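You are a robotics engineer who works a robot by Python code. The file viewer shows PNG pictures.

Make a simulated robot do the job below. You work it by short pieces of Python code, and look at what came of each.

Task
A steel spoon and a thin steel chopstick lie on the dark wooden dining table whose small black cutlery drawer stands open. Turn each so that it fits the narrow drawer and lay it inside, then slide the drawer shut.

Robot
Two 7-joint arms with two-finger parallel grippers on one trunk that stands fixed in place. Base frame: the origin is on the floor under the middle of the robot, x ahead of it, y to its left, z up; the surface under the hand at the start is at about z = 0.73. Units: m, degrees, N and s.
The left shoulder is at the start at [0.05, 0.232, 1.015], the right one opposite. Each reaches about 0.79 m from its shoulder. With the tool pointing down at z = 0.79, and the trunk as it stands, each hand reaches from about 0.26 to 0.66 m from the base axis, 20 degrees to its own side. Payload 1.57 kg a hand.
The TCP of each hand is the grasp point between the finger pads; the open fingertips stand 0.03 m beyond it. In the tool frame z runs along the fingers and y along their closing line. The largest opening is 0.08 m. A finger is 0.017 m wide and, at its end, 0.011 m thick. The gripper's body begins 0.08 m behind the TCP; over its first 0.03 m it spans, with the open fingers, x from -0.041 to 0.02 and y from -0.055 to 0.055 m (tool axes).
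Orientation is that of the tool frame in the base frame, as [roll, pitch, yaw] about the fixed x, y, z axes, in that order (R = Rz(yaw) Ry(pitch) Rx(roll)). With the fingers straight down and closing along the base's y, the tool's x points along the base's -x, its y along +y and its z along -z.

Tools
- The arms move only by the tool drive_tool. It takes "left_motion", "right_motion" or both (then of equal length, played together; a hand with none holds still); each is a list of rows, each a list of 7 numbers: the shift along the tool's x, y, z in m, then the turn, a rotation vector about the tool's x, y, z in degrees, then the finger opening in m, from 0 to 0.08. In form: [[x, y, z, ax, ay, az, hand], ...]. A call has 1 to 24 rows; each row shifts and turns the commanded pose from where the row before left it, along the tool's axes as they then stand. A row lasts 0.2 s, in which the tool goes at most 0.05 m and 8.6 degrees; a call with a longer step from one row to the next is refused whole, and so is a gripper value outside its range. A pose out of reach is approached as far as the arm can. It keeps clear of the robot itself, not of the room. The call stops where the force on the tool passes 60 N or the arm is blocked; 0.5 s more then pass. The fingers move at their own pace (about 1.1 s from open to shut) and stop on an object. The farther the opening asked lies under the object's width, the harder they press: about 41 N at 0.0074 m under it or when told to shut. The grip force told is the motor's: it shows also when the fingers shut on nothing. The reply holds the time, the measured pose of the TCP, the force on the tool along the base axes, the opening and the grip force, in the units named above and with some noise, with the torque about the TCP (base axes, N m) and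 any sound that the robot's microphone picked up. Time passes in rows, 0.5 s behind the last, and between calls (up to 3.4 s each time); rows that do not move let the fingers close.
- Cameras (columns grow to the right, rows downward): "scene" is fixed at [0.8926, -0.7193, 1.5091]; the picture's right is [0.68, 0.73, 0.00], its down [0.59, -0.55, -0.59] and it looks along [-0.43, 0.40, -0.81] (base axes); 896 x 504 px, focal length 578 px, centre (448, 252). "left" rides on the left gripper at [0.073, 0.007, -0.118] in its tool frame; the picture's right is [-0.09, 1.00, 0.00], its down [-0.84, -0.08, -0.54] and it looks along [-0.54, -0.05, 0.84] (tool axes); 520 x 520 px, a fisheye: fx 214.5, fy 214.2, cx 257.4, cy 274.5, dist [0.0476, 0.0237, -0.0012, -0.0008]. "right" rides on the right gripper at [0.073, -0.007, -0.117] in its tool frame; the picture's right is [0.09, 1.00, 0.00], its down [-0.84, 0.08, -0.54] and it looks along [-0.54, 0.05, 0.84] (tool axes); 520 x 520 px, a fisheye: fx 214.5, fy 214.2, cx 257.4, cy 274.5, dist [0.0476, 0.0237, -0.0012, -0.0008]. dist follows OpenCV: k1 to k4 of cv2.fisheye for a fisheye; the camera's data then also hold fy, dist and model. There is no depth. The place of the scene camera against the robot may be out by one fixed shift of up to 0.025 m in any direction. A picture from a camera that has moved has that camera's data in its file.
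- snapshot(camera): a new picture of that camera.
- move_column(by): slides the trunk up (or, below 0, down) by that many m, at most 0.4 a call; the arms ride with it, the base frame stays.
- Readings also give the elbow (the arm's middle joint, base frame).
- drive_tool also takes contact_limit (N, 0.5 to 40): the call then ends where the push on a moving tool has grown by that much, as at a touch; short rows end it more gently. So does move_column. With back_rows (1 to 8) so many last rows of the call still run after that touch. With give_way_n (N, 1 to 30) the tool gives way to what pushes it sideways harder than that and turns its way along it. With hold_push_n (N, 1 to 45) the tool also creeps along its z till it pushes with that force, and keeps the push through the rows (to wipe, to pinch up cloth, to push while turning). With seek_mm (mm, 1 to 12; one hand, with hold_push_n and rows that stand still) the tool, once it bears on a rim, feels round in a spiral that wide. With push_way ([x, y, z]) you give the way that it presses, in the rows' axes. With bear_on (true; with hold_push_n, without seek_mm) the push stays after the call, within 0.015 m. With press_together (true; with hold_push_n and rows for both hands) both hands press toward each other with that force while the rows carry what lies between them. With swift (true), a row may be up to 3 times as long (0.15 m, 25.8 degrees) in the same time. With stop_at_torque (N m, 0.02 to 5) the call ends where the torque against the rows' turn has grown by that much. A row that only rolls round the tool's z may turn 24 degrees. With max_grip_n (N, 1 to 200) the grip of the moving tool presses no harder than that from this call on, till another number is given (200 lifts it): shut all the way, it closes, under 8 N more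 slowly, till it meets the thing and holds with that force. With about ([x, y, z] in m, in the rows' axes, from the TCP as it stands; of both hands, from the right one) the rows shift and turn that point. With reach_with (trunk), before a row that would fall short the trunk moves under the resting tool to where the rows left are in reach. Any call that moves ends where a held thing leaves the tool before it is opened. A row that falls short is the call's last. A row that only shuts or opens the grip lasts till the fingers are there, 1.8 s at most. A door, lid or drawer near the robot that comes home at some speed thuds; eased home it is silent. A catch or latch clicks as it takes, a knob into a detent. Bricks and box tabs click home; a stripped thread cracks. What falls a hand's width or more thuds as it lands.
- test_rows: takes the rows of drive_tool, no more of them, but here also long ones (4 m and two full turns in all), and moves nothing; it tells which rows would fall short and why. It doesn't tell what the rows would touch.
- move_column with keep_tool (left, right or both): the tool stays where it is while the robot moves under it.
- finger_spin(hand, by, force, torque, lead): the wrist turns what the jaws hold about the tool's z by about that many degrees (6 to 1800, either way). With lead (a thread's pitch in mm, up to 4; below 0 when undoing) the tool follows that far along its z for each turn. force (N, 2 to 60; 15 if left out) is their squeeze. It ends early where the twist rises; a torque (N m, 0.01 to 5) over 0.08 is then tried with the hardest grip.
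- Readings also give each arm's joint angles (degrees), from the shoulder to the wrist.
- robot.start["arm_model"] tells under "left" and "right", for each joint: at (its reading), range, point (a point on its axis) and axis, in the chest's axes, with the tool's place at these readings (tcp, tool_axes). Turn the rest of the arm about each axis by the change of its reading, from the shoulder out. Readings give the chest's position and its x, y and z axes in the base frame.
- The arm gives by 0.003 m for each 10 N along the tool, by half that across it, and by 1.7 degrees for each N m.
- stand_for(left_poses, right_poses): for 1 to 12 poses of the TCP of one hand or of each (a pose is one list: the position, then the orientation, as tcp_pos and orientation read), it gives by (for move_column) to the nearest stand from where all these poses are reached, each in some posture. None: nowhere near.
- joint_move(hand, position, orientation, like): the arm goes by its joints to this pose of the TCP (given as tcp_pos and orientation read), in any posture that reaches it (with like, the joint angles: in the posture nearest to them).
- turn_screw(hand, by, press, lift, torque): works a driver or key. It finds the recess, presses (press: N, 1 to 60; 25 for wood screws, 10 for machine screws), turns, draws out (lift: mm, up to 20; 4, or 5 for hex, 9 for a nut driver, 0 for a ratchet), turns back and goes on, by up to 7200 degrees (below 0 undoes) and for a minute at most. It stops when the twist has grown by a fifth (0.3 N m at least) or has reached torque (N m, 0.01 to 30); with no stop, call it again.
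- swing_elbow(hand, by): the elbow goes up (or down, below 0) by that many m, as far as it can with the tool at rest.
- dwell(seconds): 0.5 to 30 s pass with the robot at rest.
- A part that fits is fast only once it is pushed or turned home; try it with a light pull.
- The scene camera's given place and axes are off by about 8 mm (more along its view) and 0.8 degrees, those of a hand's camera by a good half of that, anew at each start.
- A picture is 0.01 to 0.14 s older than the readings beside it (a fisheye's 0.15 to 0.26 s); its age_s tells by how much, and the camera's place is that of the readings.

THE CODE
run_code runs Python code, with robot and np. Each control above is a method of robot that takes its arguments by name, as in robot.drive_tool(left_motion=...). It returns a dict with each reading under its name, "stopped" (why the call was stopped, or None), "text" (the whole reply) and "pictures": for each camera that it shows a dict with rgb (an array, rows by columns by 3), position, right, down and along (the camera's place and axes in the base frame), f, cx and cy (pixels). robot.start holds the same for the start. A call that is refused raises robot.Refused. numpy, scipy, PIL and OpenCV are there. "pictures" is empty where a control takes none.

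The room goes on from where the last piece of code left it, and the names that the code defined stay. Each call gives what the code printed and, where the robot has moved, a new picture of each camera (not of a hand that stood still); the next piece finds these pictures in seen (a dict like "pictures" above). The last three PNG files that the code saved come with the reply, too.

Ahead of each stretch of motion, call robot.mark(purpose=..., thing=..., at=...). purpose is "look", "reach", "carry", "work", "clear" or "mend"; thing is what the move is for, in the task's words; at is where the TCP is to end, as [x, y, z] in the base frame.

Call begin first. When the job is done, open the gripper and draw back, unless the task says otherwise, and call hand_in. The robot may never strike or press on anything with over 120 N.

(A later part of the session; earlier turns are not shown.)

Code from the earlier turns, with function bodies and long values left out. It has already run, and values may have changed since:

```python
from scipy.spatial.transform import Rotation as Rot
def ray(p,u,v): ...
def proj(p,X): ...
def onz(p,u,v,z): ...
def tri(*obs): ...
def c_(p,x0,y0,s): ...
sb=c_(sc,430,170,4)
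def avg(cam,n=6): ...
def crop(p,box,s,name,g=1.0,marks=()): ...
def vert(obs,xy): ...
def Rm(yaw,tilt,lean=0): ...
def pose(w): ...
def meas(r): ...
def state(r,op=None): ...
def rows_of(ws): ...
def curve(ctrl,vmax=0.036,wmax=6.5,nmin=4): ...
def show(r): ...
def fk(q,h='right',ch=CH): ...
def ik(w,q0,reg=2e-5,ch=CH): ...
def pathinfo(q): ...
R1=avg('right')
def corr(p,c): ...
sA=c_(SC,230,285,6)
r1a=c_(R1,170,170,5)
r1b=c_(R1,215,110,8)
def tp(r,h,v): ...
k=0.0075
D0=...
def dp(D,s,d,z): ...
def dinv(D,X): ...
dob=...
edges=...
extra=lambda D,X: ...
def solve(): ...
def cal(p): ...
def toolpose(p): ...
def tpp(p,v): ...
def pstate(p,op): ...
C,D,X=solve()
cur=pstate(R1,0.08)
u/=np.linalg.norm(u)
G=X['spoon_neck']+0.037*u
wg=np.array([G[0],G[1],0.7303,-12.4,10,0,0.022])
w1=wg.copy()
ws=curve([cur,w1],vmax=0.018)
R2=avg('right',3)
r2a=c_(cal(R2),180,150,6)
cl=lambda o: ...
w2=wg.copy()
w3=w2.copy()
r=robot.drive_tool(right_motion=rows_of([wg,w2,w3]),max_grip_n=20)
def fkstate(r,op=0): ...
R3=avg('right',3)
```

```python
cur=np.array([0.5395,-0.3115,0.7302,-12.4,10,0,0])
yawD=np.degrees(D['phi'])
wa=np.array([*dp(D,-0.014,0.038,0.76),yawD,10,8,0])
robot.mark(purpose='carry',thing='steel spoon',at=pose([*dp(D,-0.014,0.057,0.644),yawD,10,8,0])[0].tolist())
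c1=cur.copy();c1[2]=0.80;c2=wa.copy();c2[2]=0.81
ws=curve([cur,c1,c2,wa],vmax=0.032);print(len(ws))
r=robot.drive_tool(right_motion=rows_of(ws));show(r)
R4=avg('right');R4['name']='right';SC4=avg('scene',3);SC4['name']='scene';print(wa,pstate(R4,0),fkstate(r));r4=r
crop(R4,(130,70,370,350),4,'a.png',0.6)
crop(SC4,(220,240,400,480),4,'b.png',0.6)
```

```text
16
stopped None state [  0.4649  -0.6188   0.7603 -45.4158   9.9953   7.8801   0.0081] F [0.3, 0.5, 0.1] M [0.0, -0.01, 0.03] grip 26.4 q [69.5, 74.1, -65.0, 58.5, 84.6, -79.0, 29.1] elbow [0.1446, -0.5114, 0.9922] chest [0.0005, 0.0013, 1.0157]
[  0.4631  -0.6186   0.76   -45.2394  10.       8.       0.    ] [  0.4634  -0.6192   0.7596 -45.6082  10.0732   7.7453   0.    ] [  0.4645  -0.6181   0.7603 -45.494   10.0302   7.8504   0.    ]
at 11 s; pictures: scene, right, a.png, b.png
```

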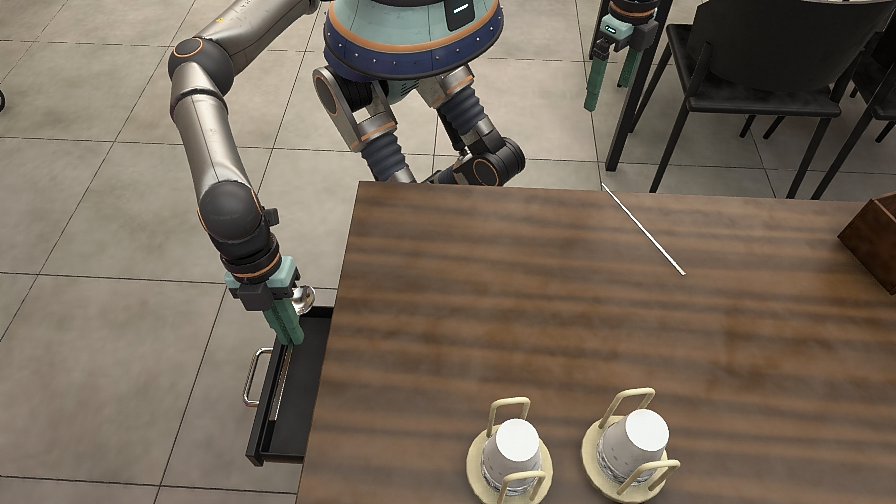

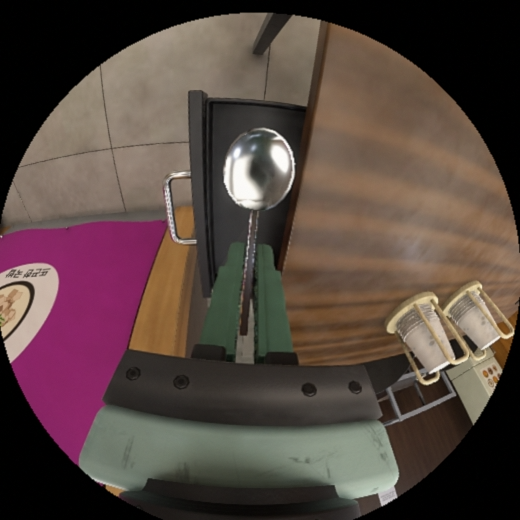

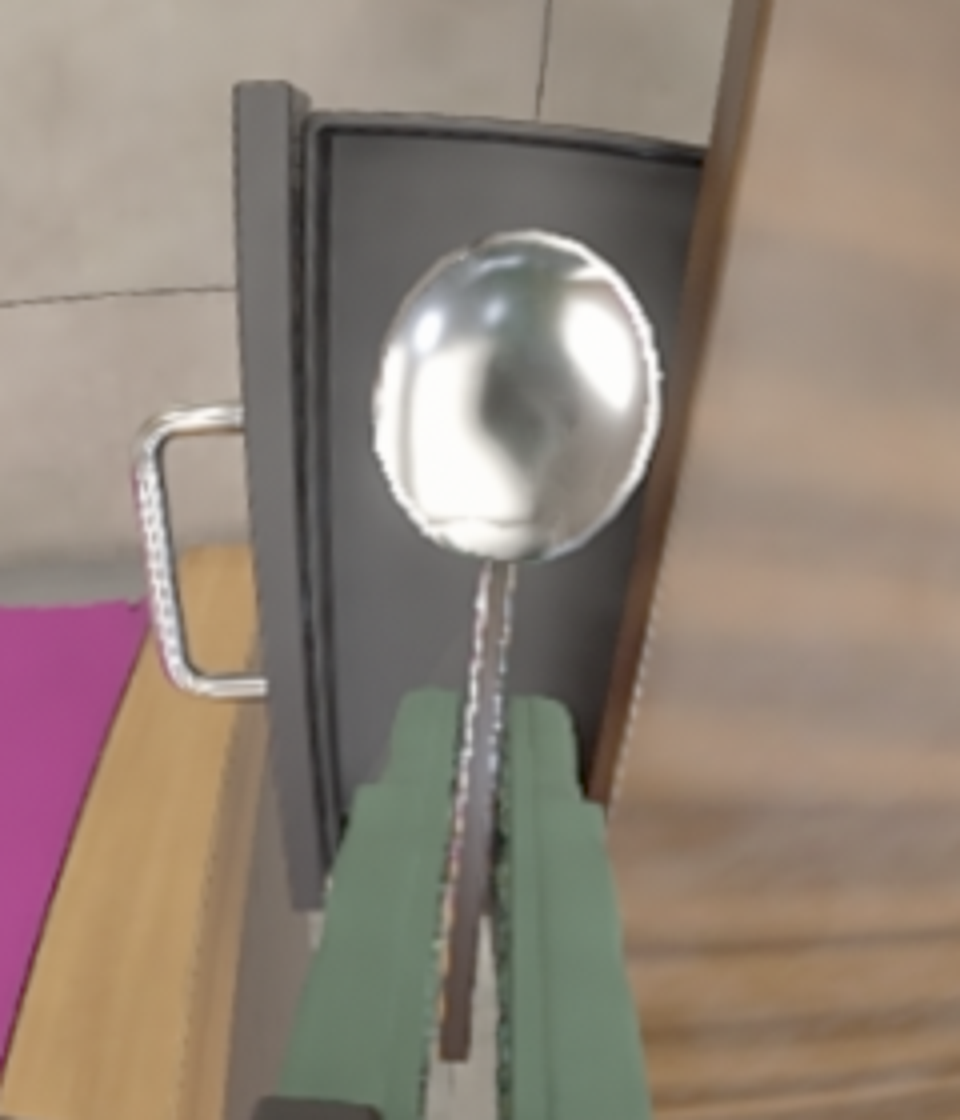

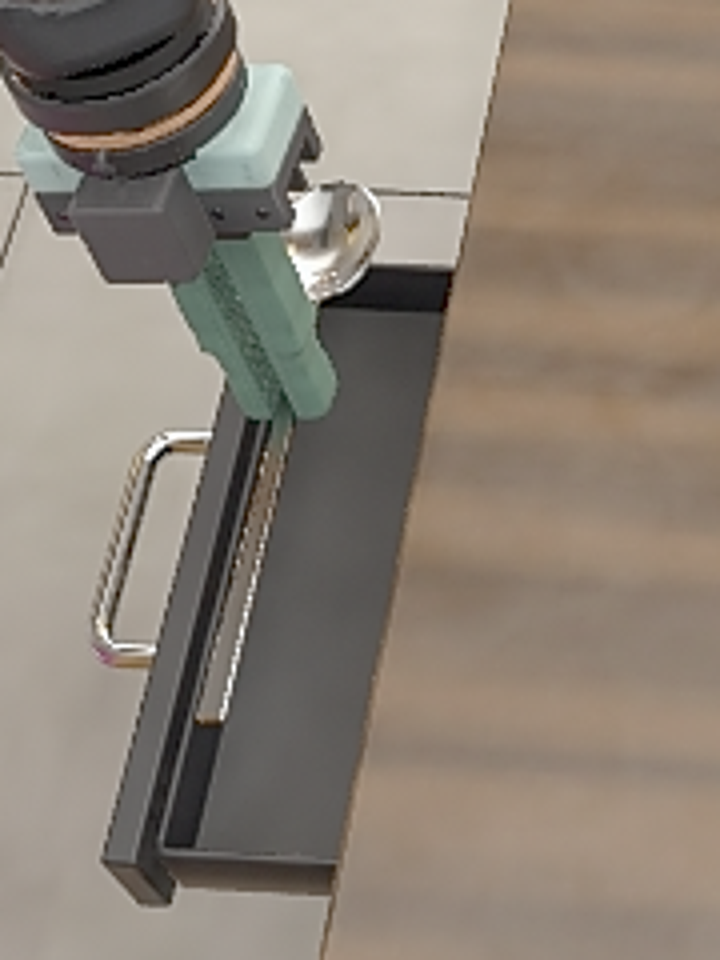

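```python
r4a=c_(R4,130,70,4);s4=c_(SC4,220,240,4);r3a=c_(R3,180,110,5)
new=[('-b,-d2,zp',r4a(235,83)),('-b,-d1,zp',r4a(287,81)),('-a,0,zt',r4a(318,126)),('-a,0,zf',r4a(331,138)),('b,-d2,zp',r4a(295,909)),('-h,-d3,zh',r4a(155,430)),('h,-d3,zh',r4a(183,680))]
for e,o in new: print(e,proj(cal(R4),dp(D,*eval(e,{},D)))-o[1:])
dob+= [(e,[o]) for e,o in new]
D0['zu']=0.70
edges+=[('de,ztab',r4a(772,0)),('de,ztab',r4a(660,600)),('de,ztab',r4a(612,810)),('de,zu',r4a(731,0)),('de,zu',r4a(590,790))]
extra=lambda D,X:[(X['chop_tip'][2]-D['ztab']-.002)/.001,(X['chop_end'][2]-D['ztab']-.002)/.001,(X['corner'][2]-D['ztab'])/.001,(D['ztab']-0.730)/.0007]
C,D,X=solve()
for nm,o in(('end',[r4a(454,1060),s4(207,721)]),('tip',[r4a(530,230),s4(347,181)])):
    Y,e=tri(*map(cl,o));print(nm,dinv(D,Y),e)
P3,Q3=toolpose(R3);P4,Q4=toolpose(R4)
for o in(r3a(415,90),r3a(218,280),r3a(574,300),r3a(316,1128)):
    Y=onz(*cl(o),0.737 if o[2]<300 else 0.734);print(dinv(D,P4+Q4@Q3.T@(Y-P3)))
print('tips',dinv(D,pstate(R4,0)))
print(dinv(D,onz(*cl(r4a(700,155)),D['zt'])),dinv(D,onz(*cl(sA(444,1014)),D['zt'])),dinv(D,onz(*cl(sA(618,139)),D['zt'])))
```

```text
-b,-d2,zp [-2.2364 -2.0093]
-b,-d1,zp [-2.2347 -1.7996]
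-a,0,zt [-1.9666 -1.6853]
-a,0,zf [-2.4802 -3.7522]
b,-d2,zp [-1.0909  0.9704]
-h,-d3,zh [-2.3846 -0.4431]
h,-d3,zh [-0.308  -0.3039]
rms 0.7812920035750299 3.6374537690914606 119
scene [0.0017 0.0073 0.0043] [ 0.3705 -0.0937 -0.8135]
right [ 0.0054 -0.0012 -0.0022] [-0.0702  0.0662 -0.2197]
left [ 0.0027  0.0012 -0.0007] [ 0.1294 -0.3348  0.322 ]
{'ox': (0.4476, 0.0006), 'oy': (-0.655, 0.0006), 'phi': (-0.7888, 0.0023), 'a': (0.1184, 0.0005), 'zt': (0.6726, 0.0015), 'zf': (0.6404, 0.0021), 'b': (0.128, 0.0004), 'd1': (0.0062, 0.0005), 'd2': (0.017, 0.0005), 'zp': (0.6821, 0.0012), 'zb': (0.6314, 0.0018), 'de': (0.0769, 0.0005), 'ztab': (0.7294, 0.0006), 'h': (0.0415, 0.0005), 'd3': (0.047, 0.0007), 'zh': (0.6575, 0.0014), 'zu': (0.7075, 0.002)} -45.19533699347969
spoon_end [ 0.655  -0.3374  0.7344] [0.0009 0.0008 0.0011]
spoon_neck [ 0.5032 -0.3045  0.7353] [0.0008 0.0006 0.0013]
chop_tip [ 0.5512 -0.0254  0.7315] [0.0009 0.001  0.0009]
chop_end [ 0.7673 -0.0831  0.7312] [0.0012 0.0011 0.0009]
corner [ 0.2499 -0.3465  0.7287] [0.001  0.0009 0.0012]
end [0.1044 0.0343 0.7615] [0.0011, 0.0011]
tip [-0.1048  0.0365  0.7624] [0.0011, 0.0011]
[-0.1041  0.0356  0.7644]
[-0.0806  0.0151  0.7615]
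[-0.0821  0.0564  0.7672]
[0.1066 0.0351 0.7606]
tips [-0.0143  0.0364  0.7596]
[-0.1198  0.0869  0.6726] [0.1192 0.0612 0.6726] [-0.12    0.0612  0.6726]
at 11 s; pictures: none, as the robot has not moved
```

```python
yawD=np.degrees(D['phi'])
wa=np.array([*dp(D,-0.0143,0.0366,0.76),yawD,10,8,0])
wb=np.array([*dp(D,-0.0145,0.056,0.651),yawD,10,8,0]);wc=np.array([*dp(D,-0.0145,0.057,0.639),yawD,10,8,0])
robot.mark(purpose='carry',thing='steel spoon',at=pose([*wc[:2],0.643,*wc[3:]])[0].tolist())
r=robot.drive_tool(right_motion=rows_of(curve([wa,wb],vmax=0.018)));show(r)
if r['stopped'] is None and abs(r['right_wrist_force'][2])<3:
    r=robot.drive_tool(right_motion=rows_of(np.linspace(wb,wc,8)),contact_limit=2);show(r)
print(r['text'][:300])
R5=avg('right',3);R5['name']='right';SC5=avg('scene',3);SC5['name']='scene';print(dinv(D,pstate(R5,0)),dinv(D,fkstate(r)))
crop(R5,(110,60,390,350),4,'a.png',0.6)
crop(SC5,(220,280,400,480),4,'b.png',0.6)
```

```text
stopped None state [  0.4763  -0.6053   0.6495 -45.3333   9.993    7.7816   0.0081] F [-0.5, -0.3, 0.8] M [0.0, -0.01, 0.03] grip 25.7 q [59.5, 67.1, -70.4, 51.2, 88.8, -63.5, 27.9] elbow [0.1644, -0.4953, 0.9521] chest [0.0004, 0.0013, 1.016]
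stopped stopped in row 6 (right hand): the force on the tool changed by as much as was asked; the commanded pose now lies on the row's line, as far along as the tool got state [  0.4777  -0.6052   0.6431 -45.3333   9.993    7.7816   0.0081] F [0.2, -0.2, 1.5] M [-0.01, 0.01, -0.01] grip 26.2 q [58.8, 66.4, -70.3, 50.3, 88.9, -62.7, 27.5] elbow [0.1673, -0.4961, 0.95] chest [0.0004, 0.0014, 1.0159]
clock: 14.5
left_tcp_pos: [0.5056, -0.0084, 0.9224]
left_orientation: [-180.0, 0.0, 180.0]
left_wrist_force: [0.7, -0.4, 0.3]
left_moment: [0.03, 0.02, 0.01]
left_grip_width: 0.08
left_grip_force: 0.1
left_joint angles: [104.4, 1.2, -90.1, 57.5, -77.9, 97.8, -122.8]
left_elbow: [0.3368, 0.2164, 1.08
[-0.0142  0.056   0.6438] [-0.0151  0.0576  0.6439]
at 14 s; pictures: scene, right, a.png, b.png
```

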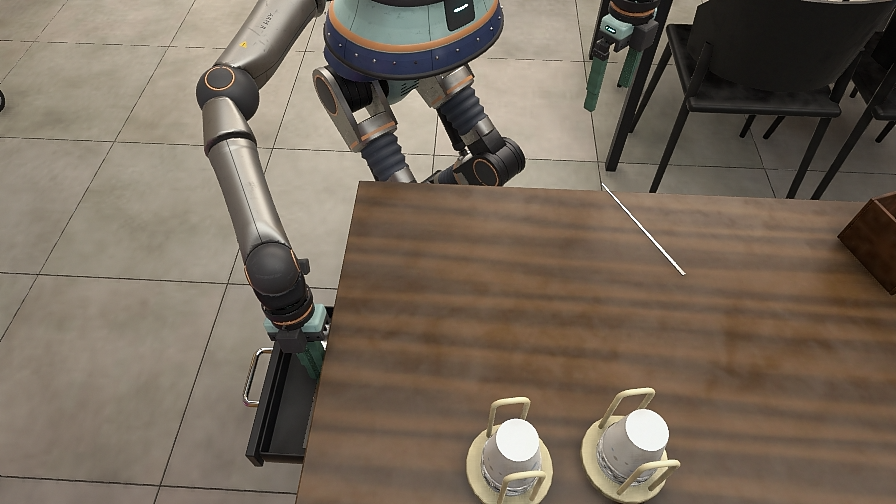

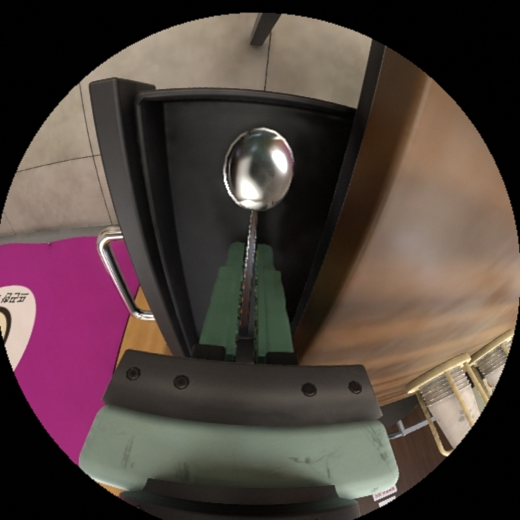

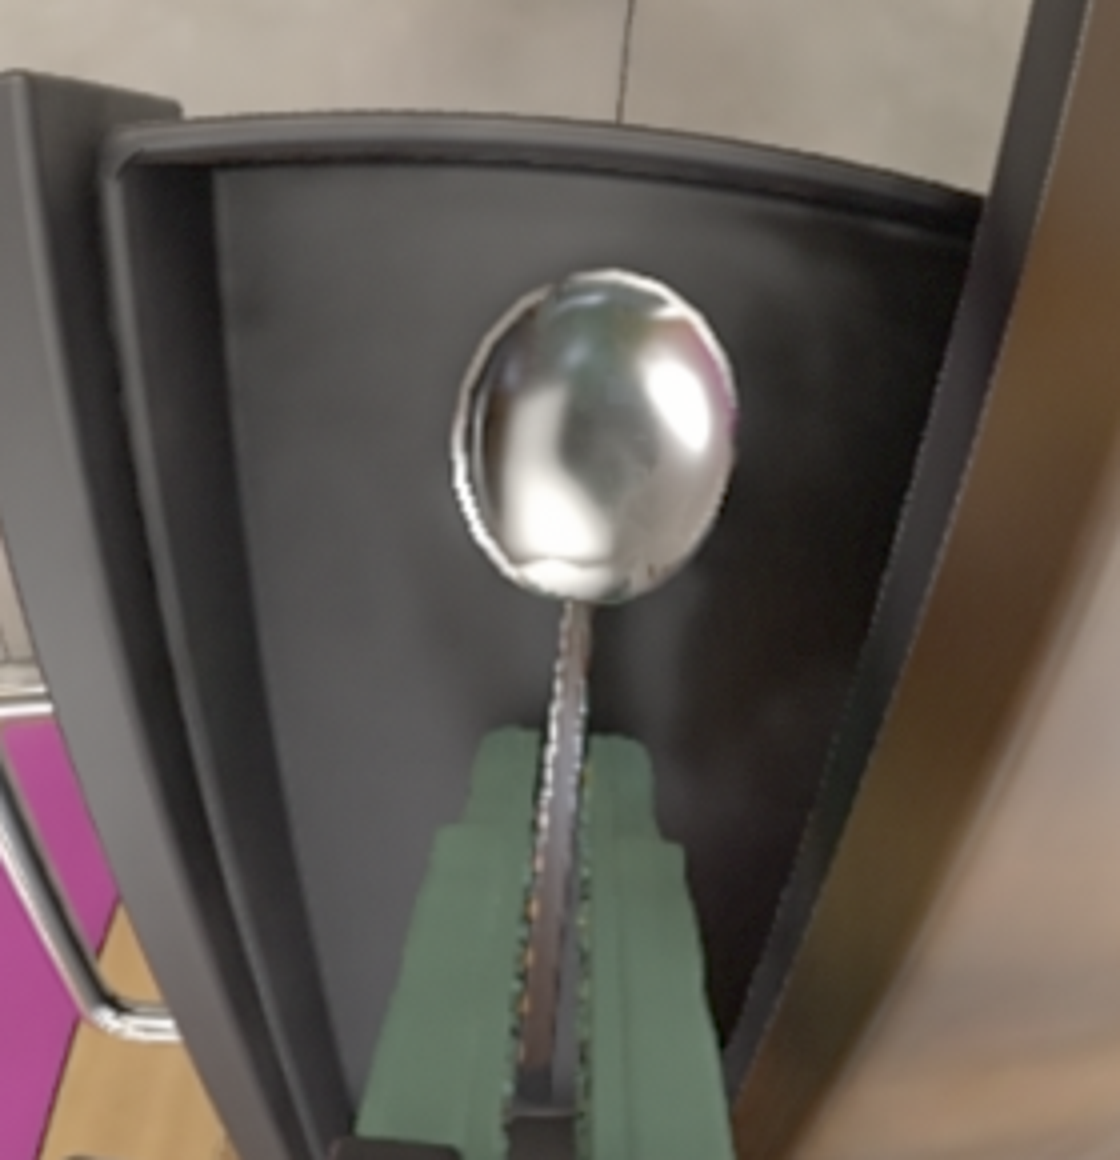

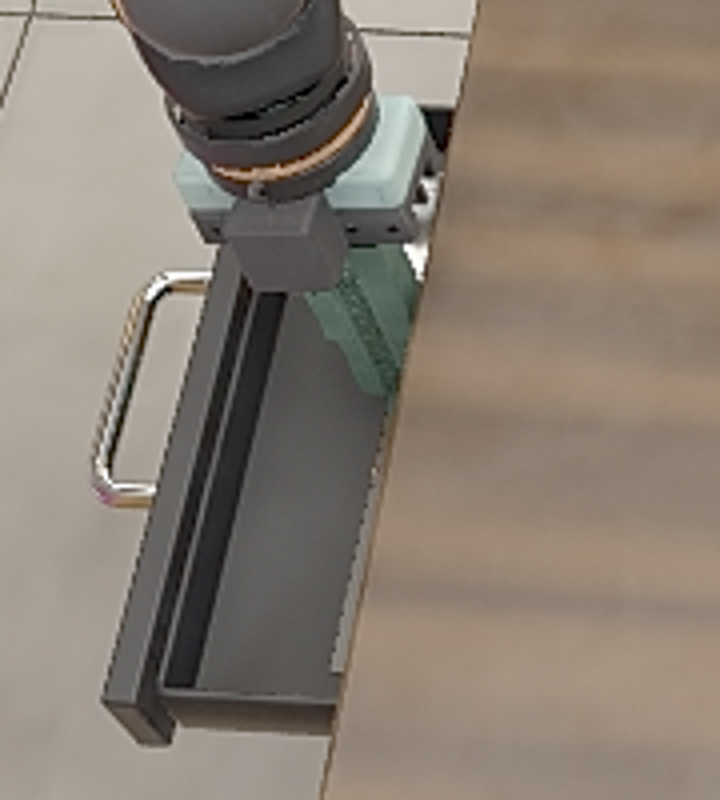

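```python
w0=np.array([*dp(D,-0.0145,0.0566,0.6432),yawD,10,8,0.018])
wu=np.array([*dp(D,-0.0145,0.041,0.755),yawD,10,8,0.018])
robot.mark(purpose='clear',thing='steel spoon',at=pose(wu)[0].tolist())
rows=rows_of([w0,w0])+rows_of(curve([w0,wu],vmax=0.028))
r=robot.drive_tool(right_motion=rows);show(r)
R6=avg('right',3);R6['name']='right';print(dinv(D,pstate(R6,0)),dinv(D,fkstate(r)))
crop(R6,(130,70,370,350),4,'a.png',0.6)
uc=X['chop_end']-X['chop_tip'];uc/=np.linalg.norm(uc);yawC=np.degrees(np.arctan2(uc[1],uc[0]))
for L,t in((.08,12),(.085,13),(.09,14),(.1,16)):
    G=X['chop_tip']+L*uc;print(L,t,ik([G[0],G[1],.732,yawC,t,0,0],np.array([82,-4,-83,34,67,-79,54.])))
G=X['chop_tip']+0.088*uc
wp=np.array([G[0]-0.004,G[1]+0.001,0.762,yawC,14,0,0.022])
c1=wu.copy();c1[2]=0.81;c1[:2]+=[0.015,0.04];c2=wp.copy();c2[:3]=[G[0]-0.025,G[1]-0.04,0.81]
wsC=curve([wu,c1,c2,wp],vmax=0.04);n=len(wsC)-1
m=12;s_=np.minimum(1,np.arange(n+1)/m);s_=s_*s_*(3-2*s_)
lrows=[[0.05*d,0.21*d,0,0,0,0,0.08] for d in np.diff(s_).tolist()]
print(n,robot.test_rows(right_motion=rows_of(wsC),left_motion=lrows)['text'])
```

```text
stopped None state [  0.4668  -0.6142   0.7541 -45.3197  10.0939   7.7792   0.018 ] F [-0.2, 0.6, 0.0] M [0.0, 0.01, 0.01] grip 0.2 q [69.0, 73.8, -65.3, 59.0, 84.6, -78.3, 29.9] elbow [0.1451, -0.5071, 0.9882] chest [0.0004, 0.0014, 1.0159]
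[-0.015   0.0424  0.7565] [-0.0157  0.0426  0.7556]
0.08 12 (array([ 82.328 ,  -5.1457, -81.7045,  31.5482,  68.8982, -80.6947,
        52.1965]), np.float64(2.2993665309580323e-06))
0.085 13 (array([ 82.3738,  -5.4683, -81.9749,  30.7474,  68.3998, -79.774 ,
        51.9361]), np.float64(2.9552576629822087e-06))
0.09 14 (array([ 82.4125,  -5.8154, -82.2467,  29.8959,  67.9108, -78.8318,
        51.6658]), np.float64(3.718848803304718e-06))
0.1 16 (array([ 82.4694,  -6.5986, -82.793 ,  28.0085,  66.9676, -76.8754,
        51.0804]), np.float64(5.674076869928909e-06))
18 every row is in reach
at 17 s; pictures: scene, right, a.png
```

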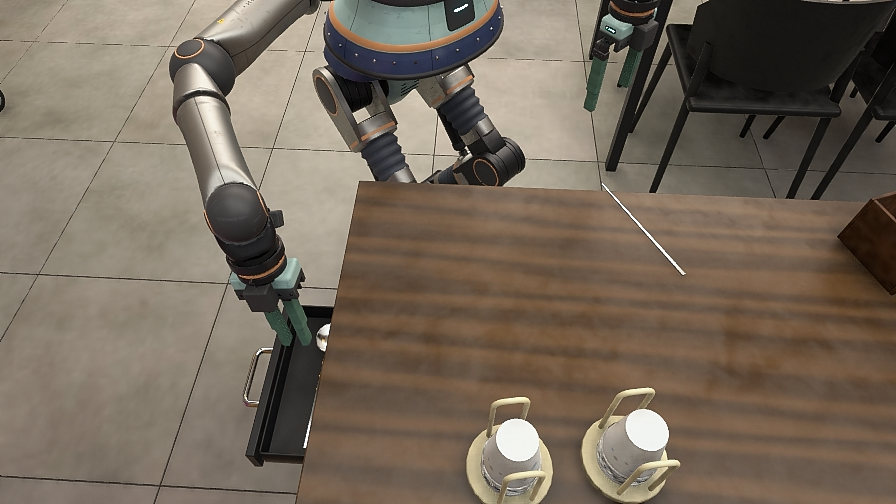

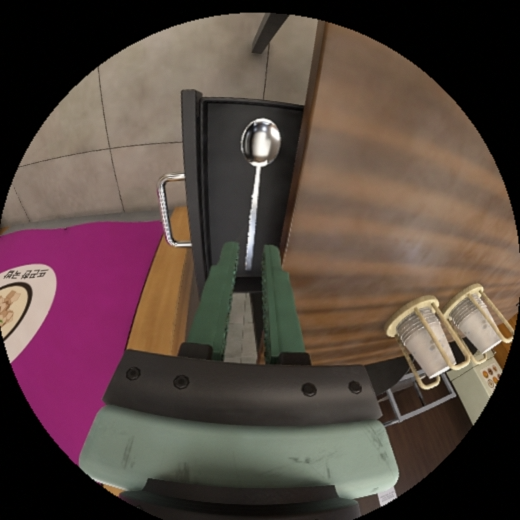

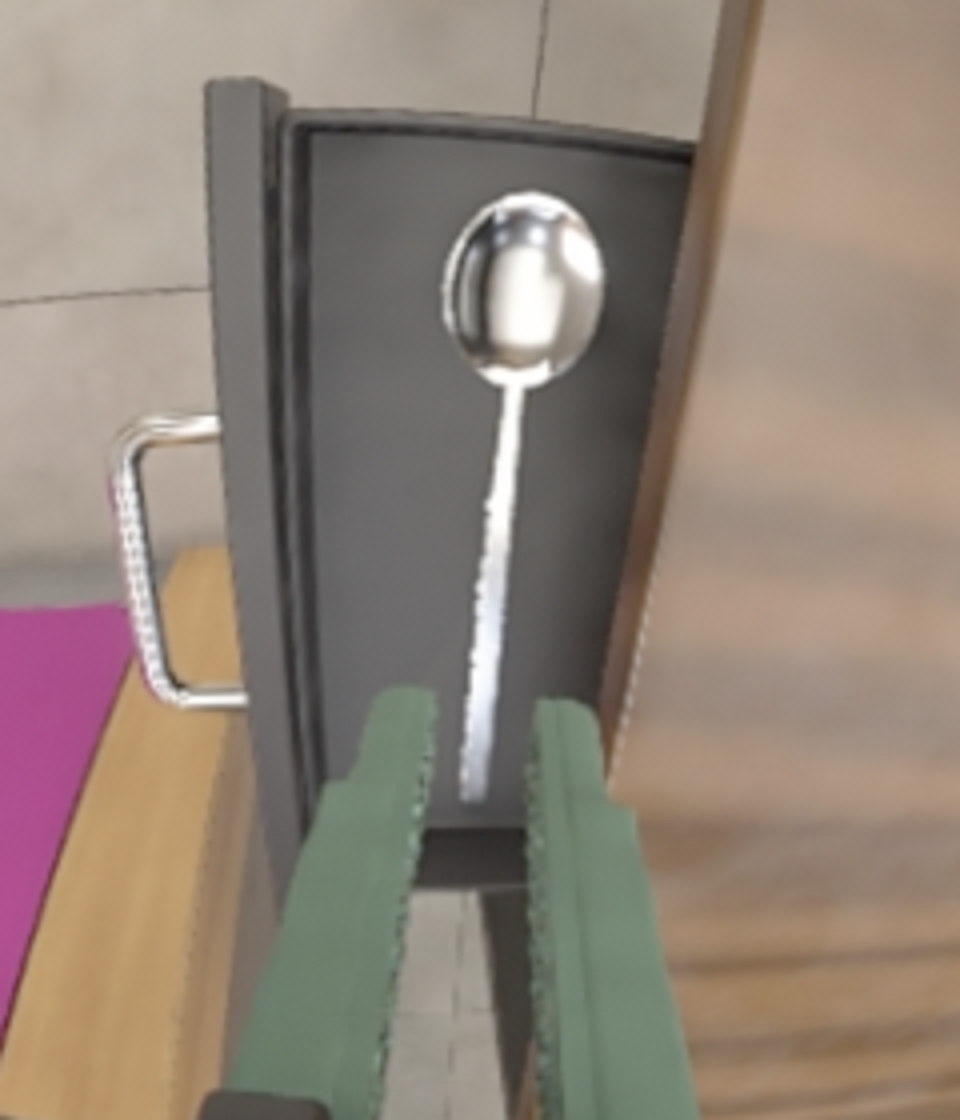

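```python
wsC[:,6]=0.018;wp[6]=0.018
robot.mark(purpose='reach',thing='thin steel chopstick',at=pose([G[0],G[1],0.7325,yawC,14,0,0])[0].tolist())
r=robot.drive_tool(right_motion=rows_of(wsC),left_motion=lrows);show(r);print(r['left_tcp_pos'],r['left_wrist_force'])
R7=avg('right');R7['name']='right';SC7=avg('scene',3);SC7['name']='scene';print(wp,pstate(R7,0),fkstate(r))
crop(R7,(190,110,320,340),5,'a.png',0.8)
crop(SC7,(580,150,700,290),7,'b.png',0.8)
```

```text
stopped None state [  0.632   -0.0484   0.7619 -15.0716  13.8002  -0.2913   0.018 ] F [0.3, 0.5, -0.3] M [-0.02, -0.02, 0.0] grip 0.0 q [83.7, -3.9, -77.1, 35.0, 64.3, -84.3, 53.3] elbow [0.3397, -0.1926, 0.9884] chest [0.0004, -0.0008, 1.0161]
[0.4543, 0.2019, 0.9202] [-0.5, 0.3, -0.5]
[  0.6322  -0.0471   0.762  -14.9468  14.       0.       0.018 ] [  0.6318  -0.0485   0.7628 -15.2044  13.8562  -0.3674   0.    ] [  0.6333  -0.0497   0.7622 -15.1243  13.777   -0.2488   0.    ]
at 21 s; pictures: scene, right, left, a.png, b.png
```

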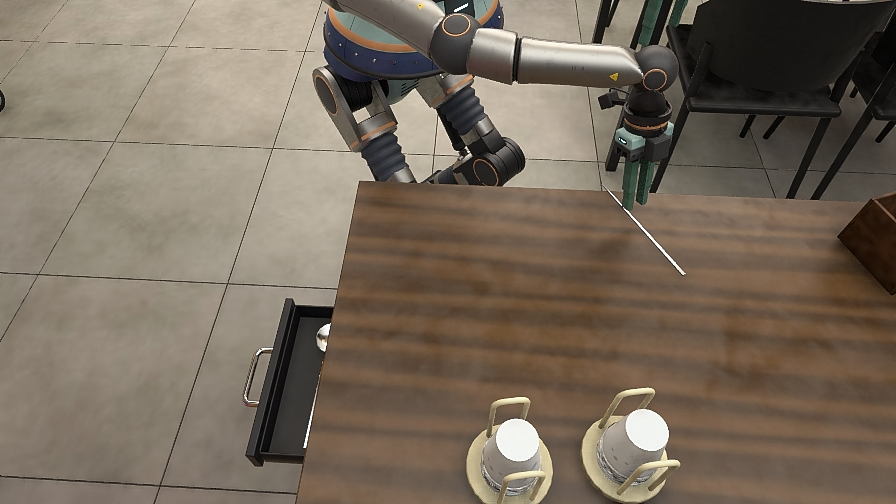

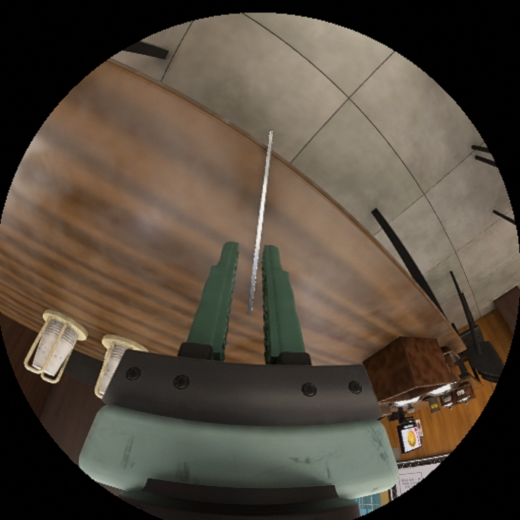

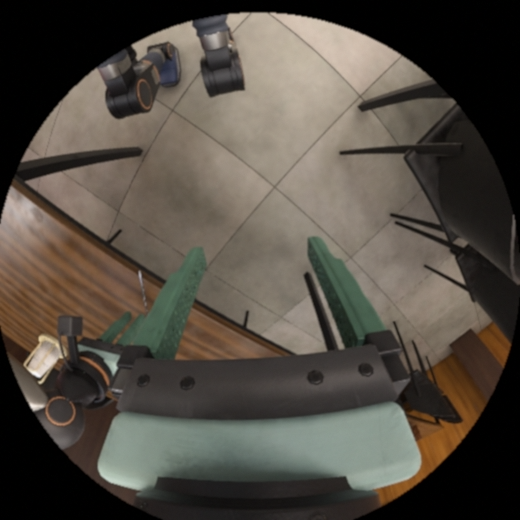

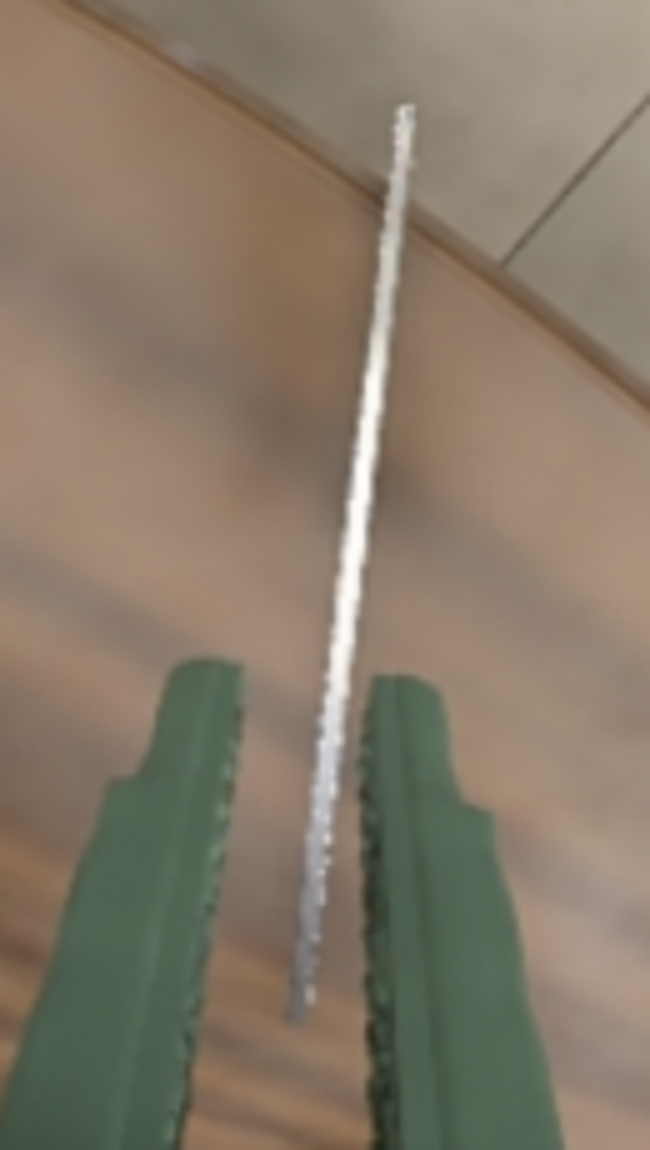

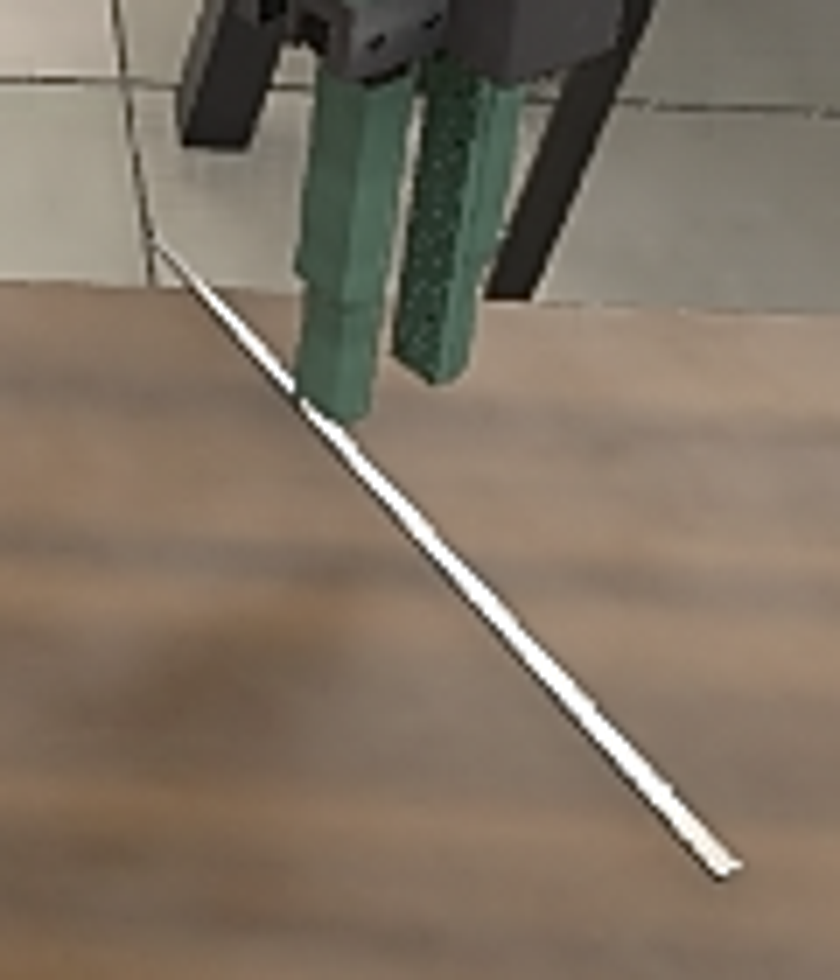

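```python
r7a=c_(R7,190,110,5)
T=onz(*cl(r7a(406,104)),0.732);E=onz(*cl(r7a(298,1024)),0.732)
print(T,E,np.linalg.norm(E-T),np.degrees(np.arctan2(*(E-T)[1::-1])),X['chop_tip'],X['chop_end'])
cur=pstate(R7,0.018);uc=(E-T)/np.linalg.norm(E-T);nc=np.array([-uc[1],uc[0],0])
print('lat',(T-cur[:3])@nc,'along',(cur[:3]-T)@uc)
for v in([k,-.009,.03],[k,.009,.03]): print((proj(cal(R7),tpp(R7,v))-[190,110])*5)
```

```text
[ 0.5518 -0.0214  0.732 ] [ 0.7648 -0.0781  0.732 ] 0.22035842995336605 -14.90889328672191 [ 0.5512 -0.0254  0.7315] [ 0.7673 -0.0831  0.7312]
lat 0.005653247816964695 along 0.08425131747348681
[250.5379 664.0733]
[369.1775 674.2434]
at 21 s; pictures: none, as the robot has not moved
```

```python
G=T+0.088*uc-0.0003*nc
w1=np.array([G[0],G[1],0.738,-14.9,14,0,0.018]);w2=w1.copy();w2[2]=0.726
robot.mark(purpose='reach',thing='thin steel chopstick',at=pose([G[0],G[1],0.732,*w1[3:]])[0].tolist())
r=robot.drive_tool(right_motion=rows_of(curve([cur,w1],vmax=0.012)));show(r)
r=robot.drive_tool(right_motion=rows_of(np.linspace(w1,w2,9)),contact_limit=2);show(r)
R8=avg('right',4);R8['name']='right';print(pstate(R8,0),fkstate(r))
crop(R8,(190,110,320,350),5,'a.png',0.8)
```

```text
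stopped None state [  0.6379  -0.0422   0.7381 -14.6274  14.0002   0.2911   0.018 ] F [0.1, 1.0, 0.0] M [-0.01, 0.01, -0.05] grip 0.1 q [81.7, -7.0, -77.2, 28.8, 63.3, -80.1, 50.7] elbow [0.3362, -0.1763, 0.9786] chest [0.0004, -0.0009, 1.0161]
stopped stopped in row 6 (right hand): the force on the tool changed by as much as was asked; the commanded pose now lies on the row's line, as far along as the tool got state [  0.6373  -0.0436   0.7329 -14.6274  14.0002   0.2911   0.018 ] F [0.0, -0.4, -0.2] M [0.0, 0.01, 0.04] grip 0.2 q [81.1, -7.0, -77.2, 28.8, 63.0, -79.7, 50.8] elbow [0.3348, -0.1744, 0.9751] chest [0.0004, -0.0009, 1.0161]
[  0.6372  -0.0437   0.7325 -14.8036  14.1735   0.1393   0.    ] [  0.6381  -0.0441   0.7312 -14.7318  13.9519   0.2439   0.    ]
at 24 s; pictures: scene, right, a.png
```

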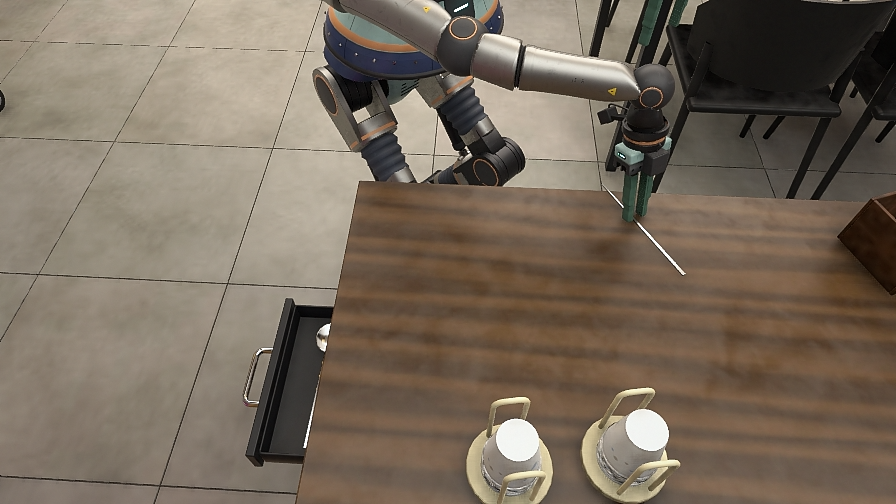

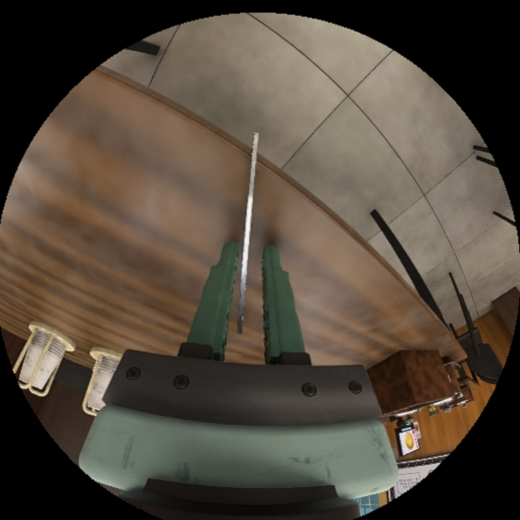

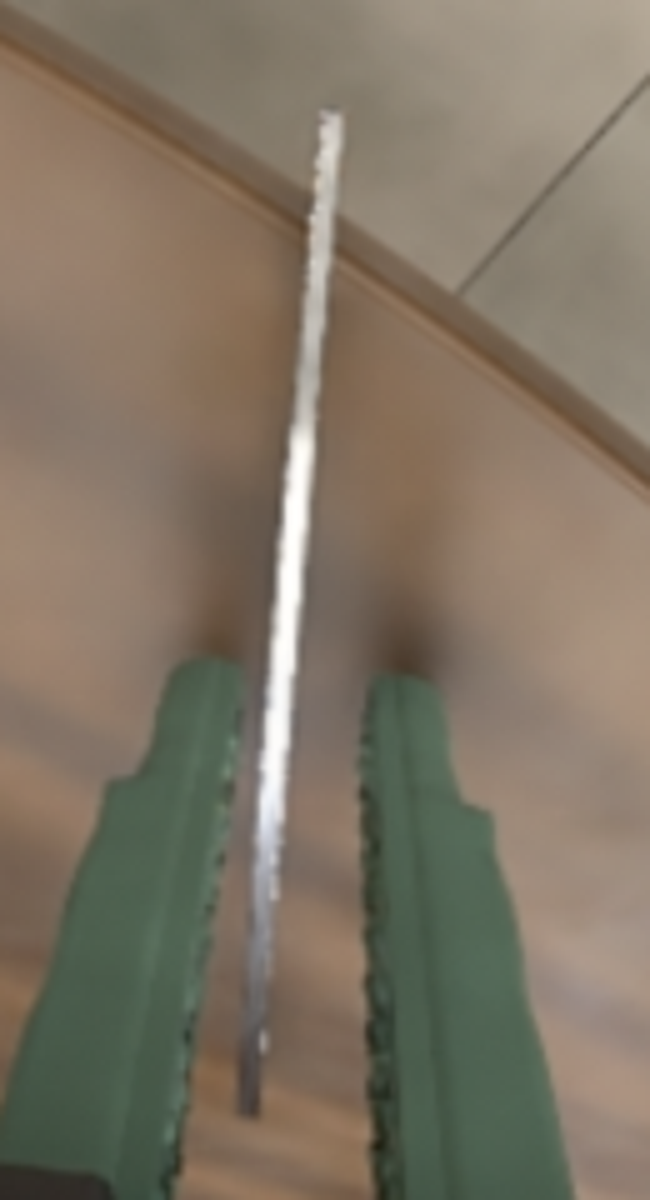

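```python
w2=np.array([G[0],G[1],0.7325,-14.9,14,0,0.018]);w3=w2.copy();w3[:3]+=-0.002*nc+[0,0,-0.0005];w3[6]=0
robot.mark(purpose='reach',thing='thin steel chopstick',at=pose(w3)[0].tolist())
r=robot.drive_tool(right_motion=rows_of([w2,w3,w3]),max_grip_n=20);show(r)
R9=avg('right',4);R9['name']='right';print(pstate(R9,0),fkstate(r));SC9=avg('scene',3);SC9['name']='scene'
crop(R9,(190,110,320,350),5,'a.png',0.8)
crop(SC9,(580,150,700,290),7,'b.png',0.8)
```

```text
stopped None state [  0.6381  -0.0447   0.7316 -14.6513  14.1001   0.194    0.0047] F [-0.1, -1.0, 3.4] M [0.0, 0.04, -0.02] grip 19.9 q [81.0, -6.5, -77.2, 29.6, 62.9, -79.8, 50.9] elbow [0.3416, -0.1801, 0.9777] chest [0.0002, -0.0009, 1.0162]
[  0.6372  -0.0454   0.733  -14.7622  14.2173   0.0282   0.    ] [  0.6378  -0.0455   0.7313 -14.5716  14.022    0.2096   0.    ]
at 24 s; pictures: scene, right, a.png, b.png
```

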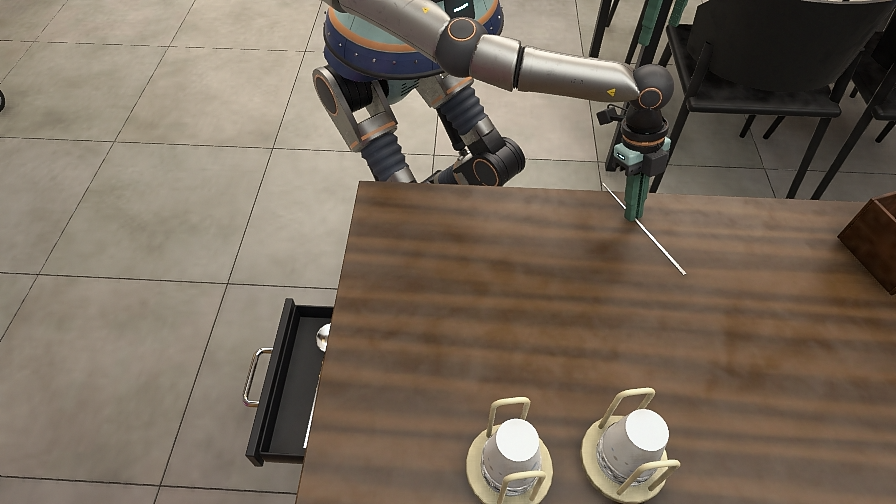

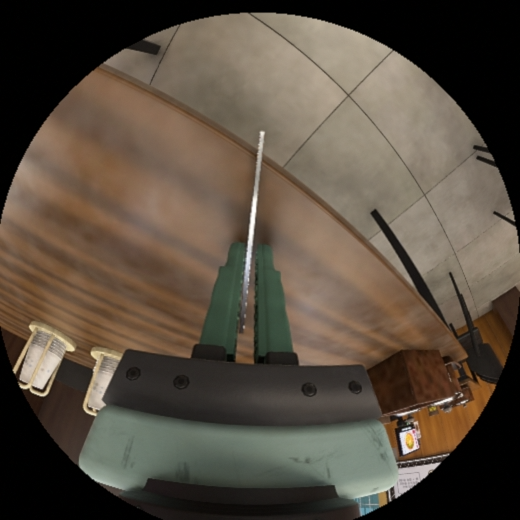

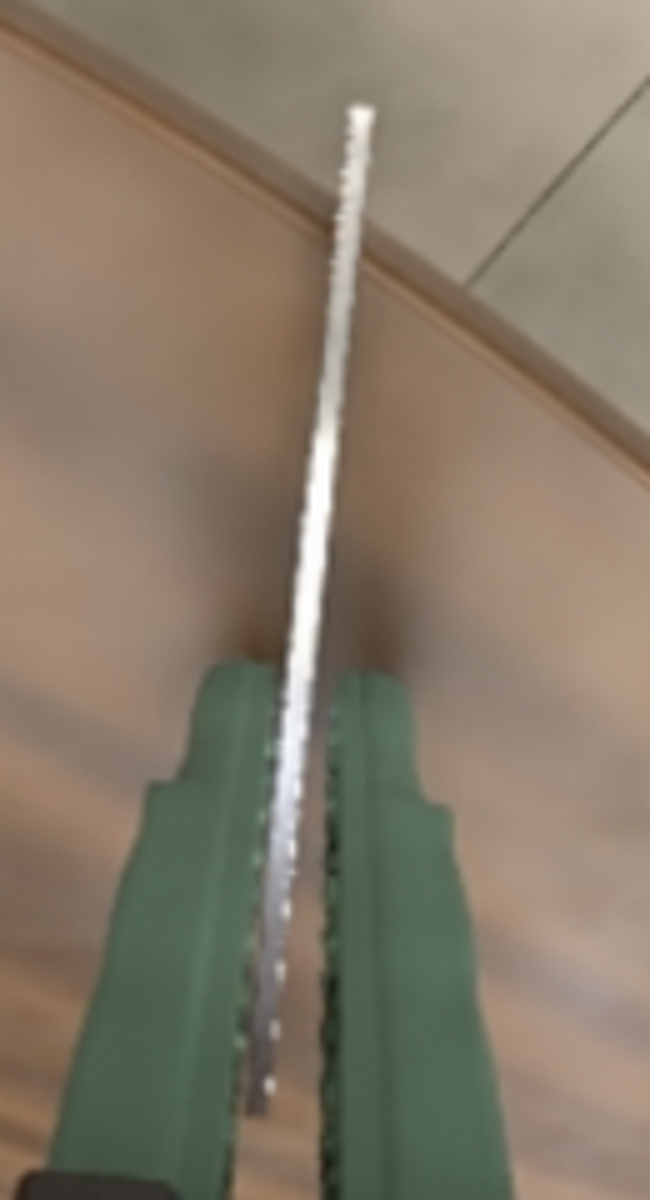

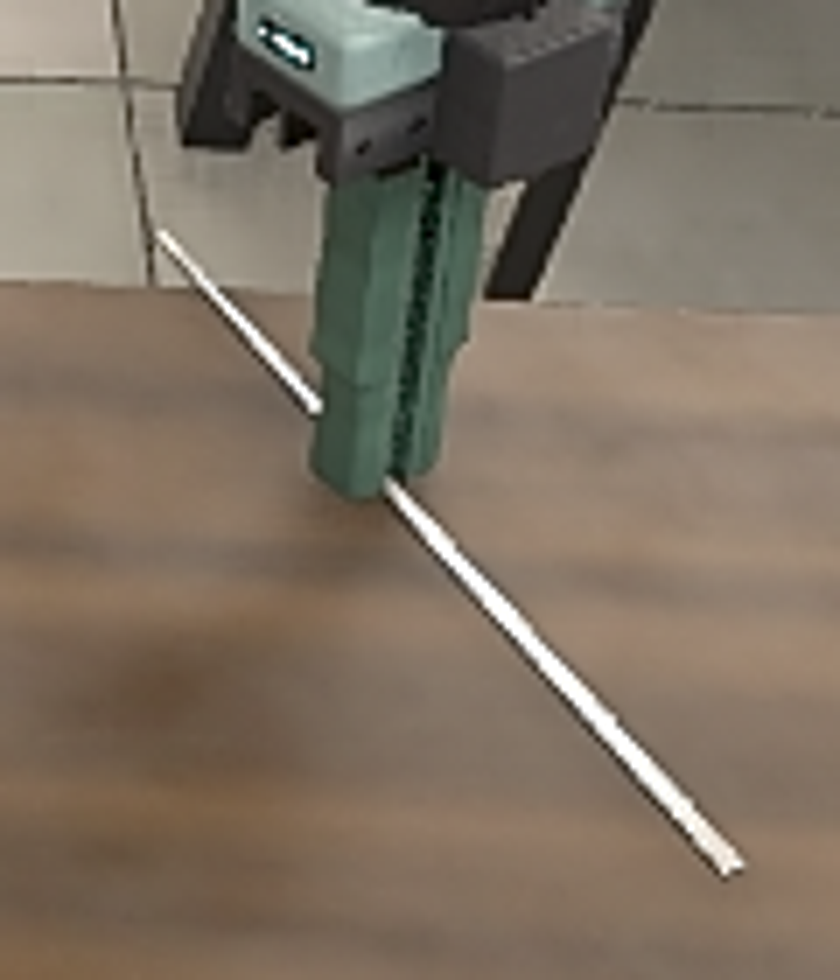

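```python
s=robot.snapshot(camera='right');print(s['text'])
R9=avg('right',4);R9['name']='right';print(pstate(R9,0))
crop(R9,(190,110,320,350),5,'a.png',0.8)
```

```text
taken
[  0.6372  -0.0454   0.733  -14.7622  14.2173   0.0282   0.    ]
at 24 s; pictures: a.png
```

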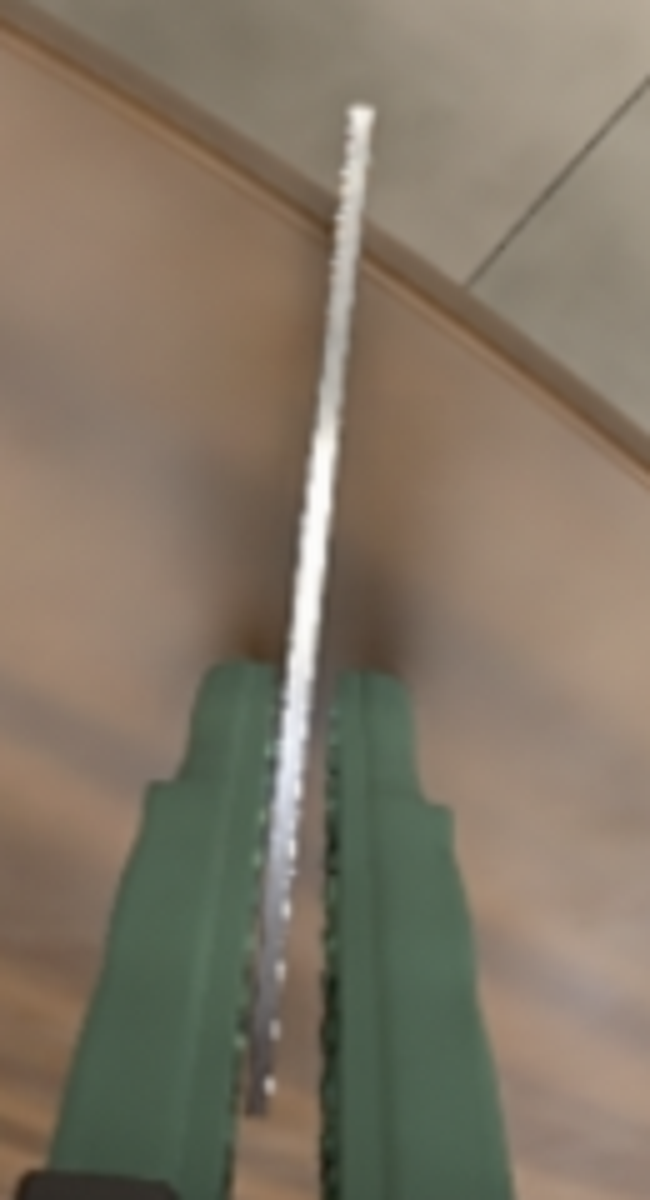

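```python
cur=np.array([0.6372,-0.0455,0.732,-14.9,14,0,0])
wa=np.array([*dp(D,-0.0235,0.029,0.725),yawD,14,0,0])
c1=cur.copy();c1[2]=0.80;c2=wa.copy();c2[2]=0.83
cm=(c1+c2)/2;cm[2]=0.81
ws=curve([cur,c1,cm,c2,wa],vmax=0.034);print(len(ws))
ok=True
for w in ws[3:]:
    e=np.array([np.cos(np.radians(w[3])),np.sin(np.radians(w[3])),0])
    for a in(-0.09,0,0.136):
        q=dinv(D,w[:3]+a*e)
        if q[1]>0.05 and q[2]<0.755: ok=False;print('low',q)
t=robot.test_rows(right_motion=rows_of(ws))['text'];print(t,ok)
if ok and t.startswith('every'):
    robot.mark(purpose='carry',thing='thin steel chopstick',at=pose([*dp(D,-0.0235,0.027,0.643),yawD,14,0,0])[0].tolist())
    r=robot.drive_tool(right_motion=rows_of(ws));show(r)
    R10=avg('right');R10['name']='right';SC10=avg('scene',4);SC10['name']='scene';print(dinv(D,pstate(R10,0)),pstate(R10,0),fkstate(r))
    crop(R10,(150,70,370,350),4,'a.png',0.6)
    crop(SC10,(220,270,380,480),5,'b.png',0.6)
```

```text
24
every row is in reach True
stopped None state [  0.4539  -0.6168   0.7214 -45.1039  13.9003   0.3883   0.0045] F [-0.7, 0.1, -0.4] M [-0.02, 0.01, 0.02] grip 19.7 q [63.5, 75.4, -67.3, 67.3, 77.1, -73.3, 37.5] elbow [0.1353, -0.5116, 0.983] chest [0.0004, -0.0009, 1.0158]
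[-0.0226  0.0306  0.7205] [  0.4534  -0.6175   0.7205 -45.2865  13.9817   0.2307   0.    ] [  0.4549  -0.6178   0.7207 -45.0805  13.8817   0.4264   0.    ]
at 29 s; pictures: scene, right, a.png, b.png
```

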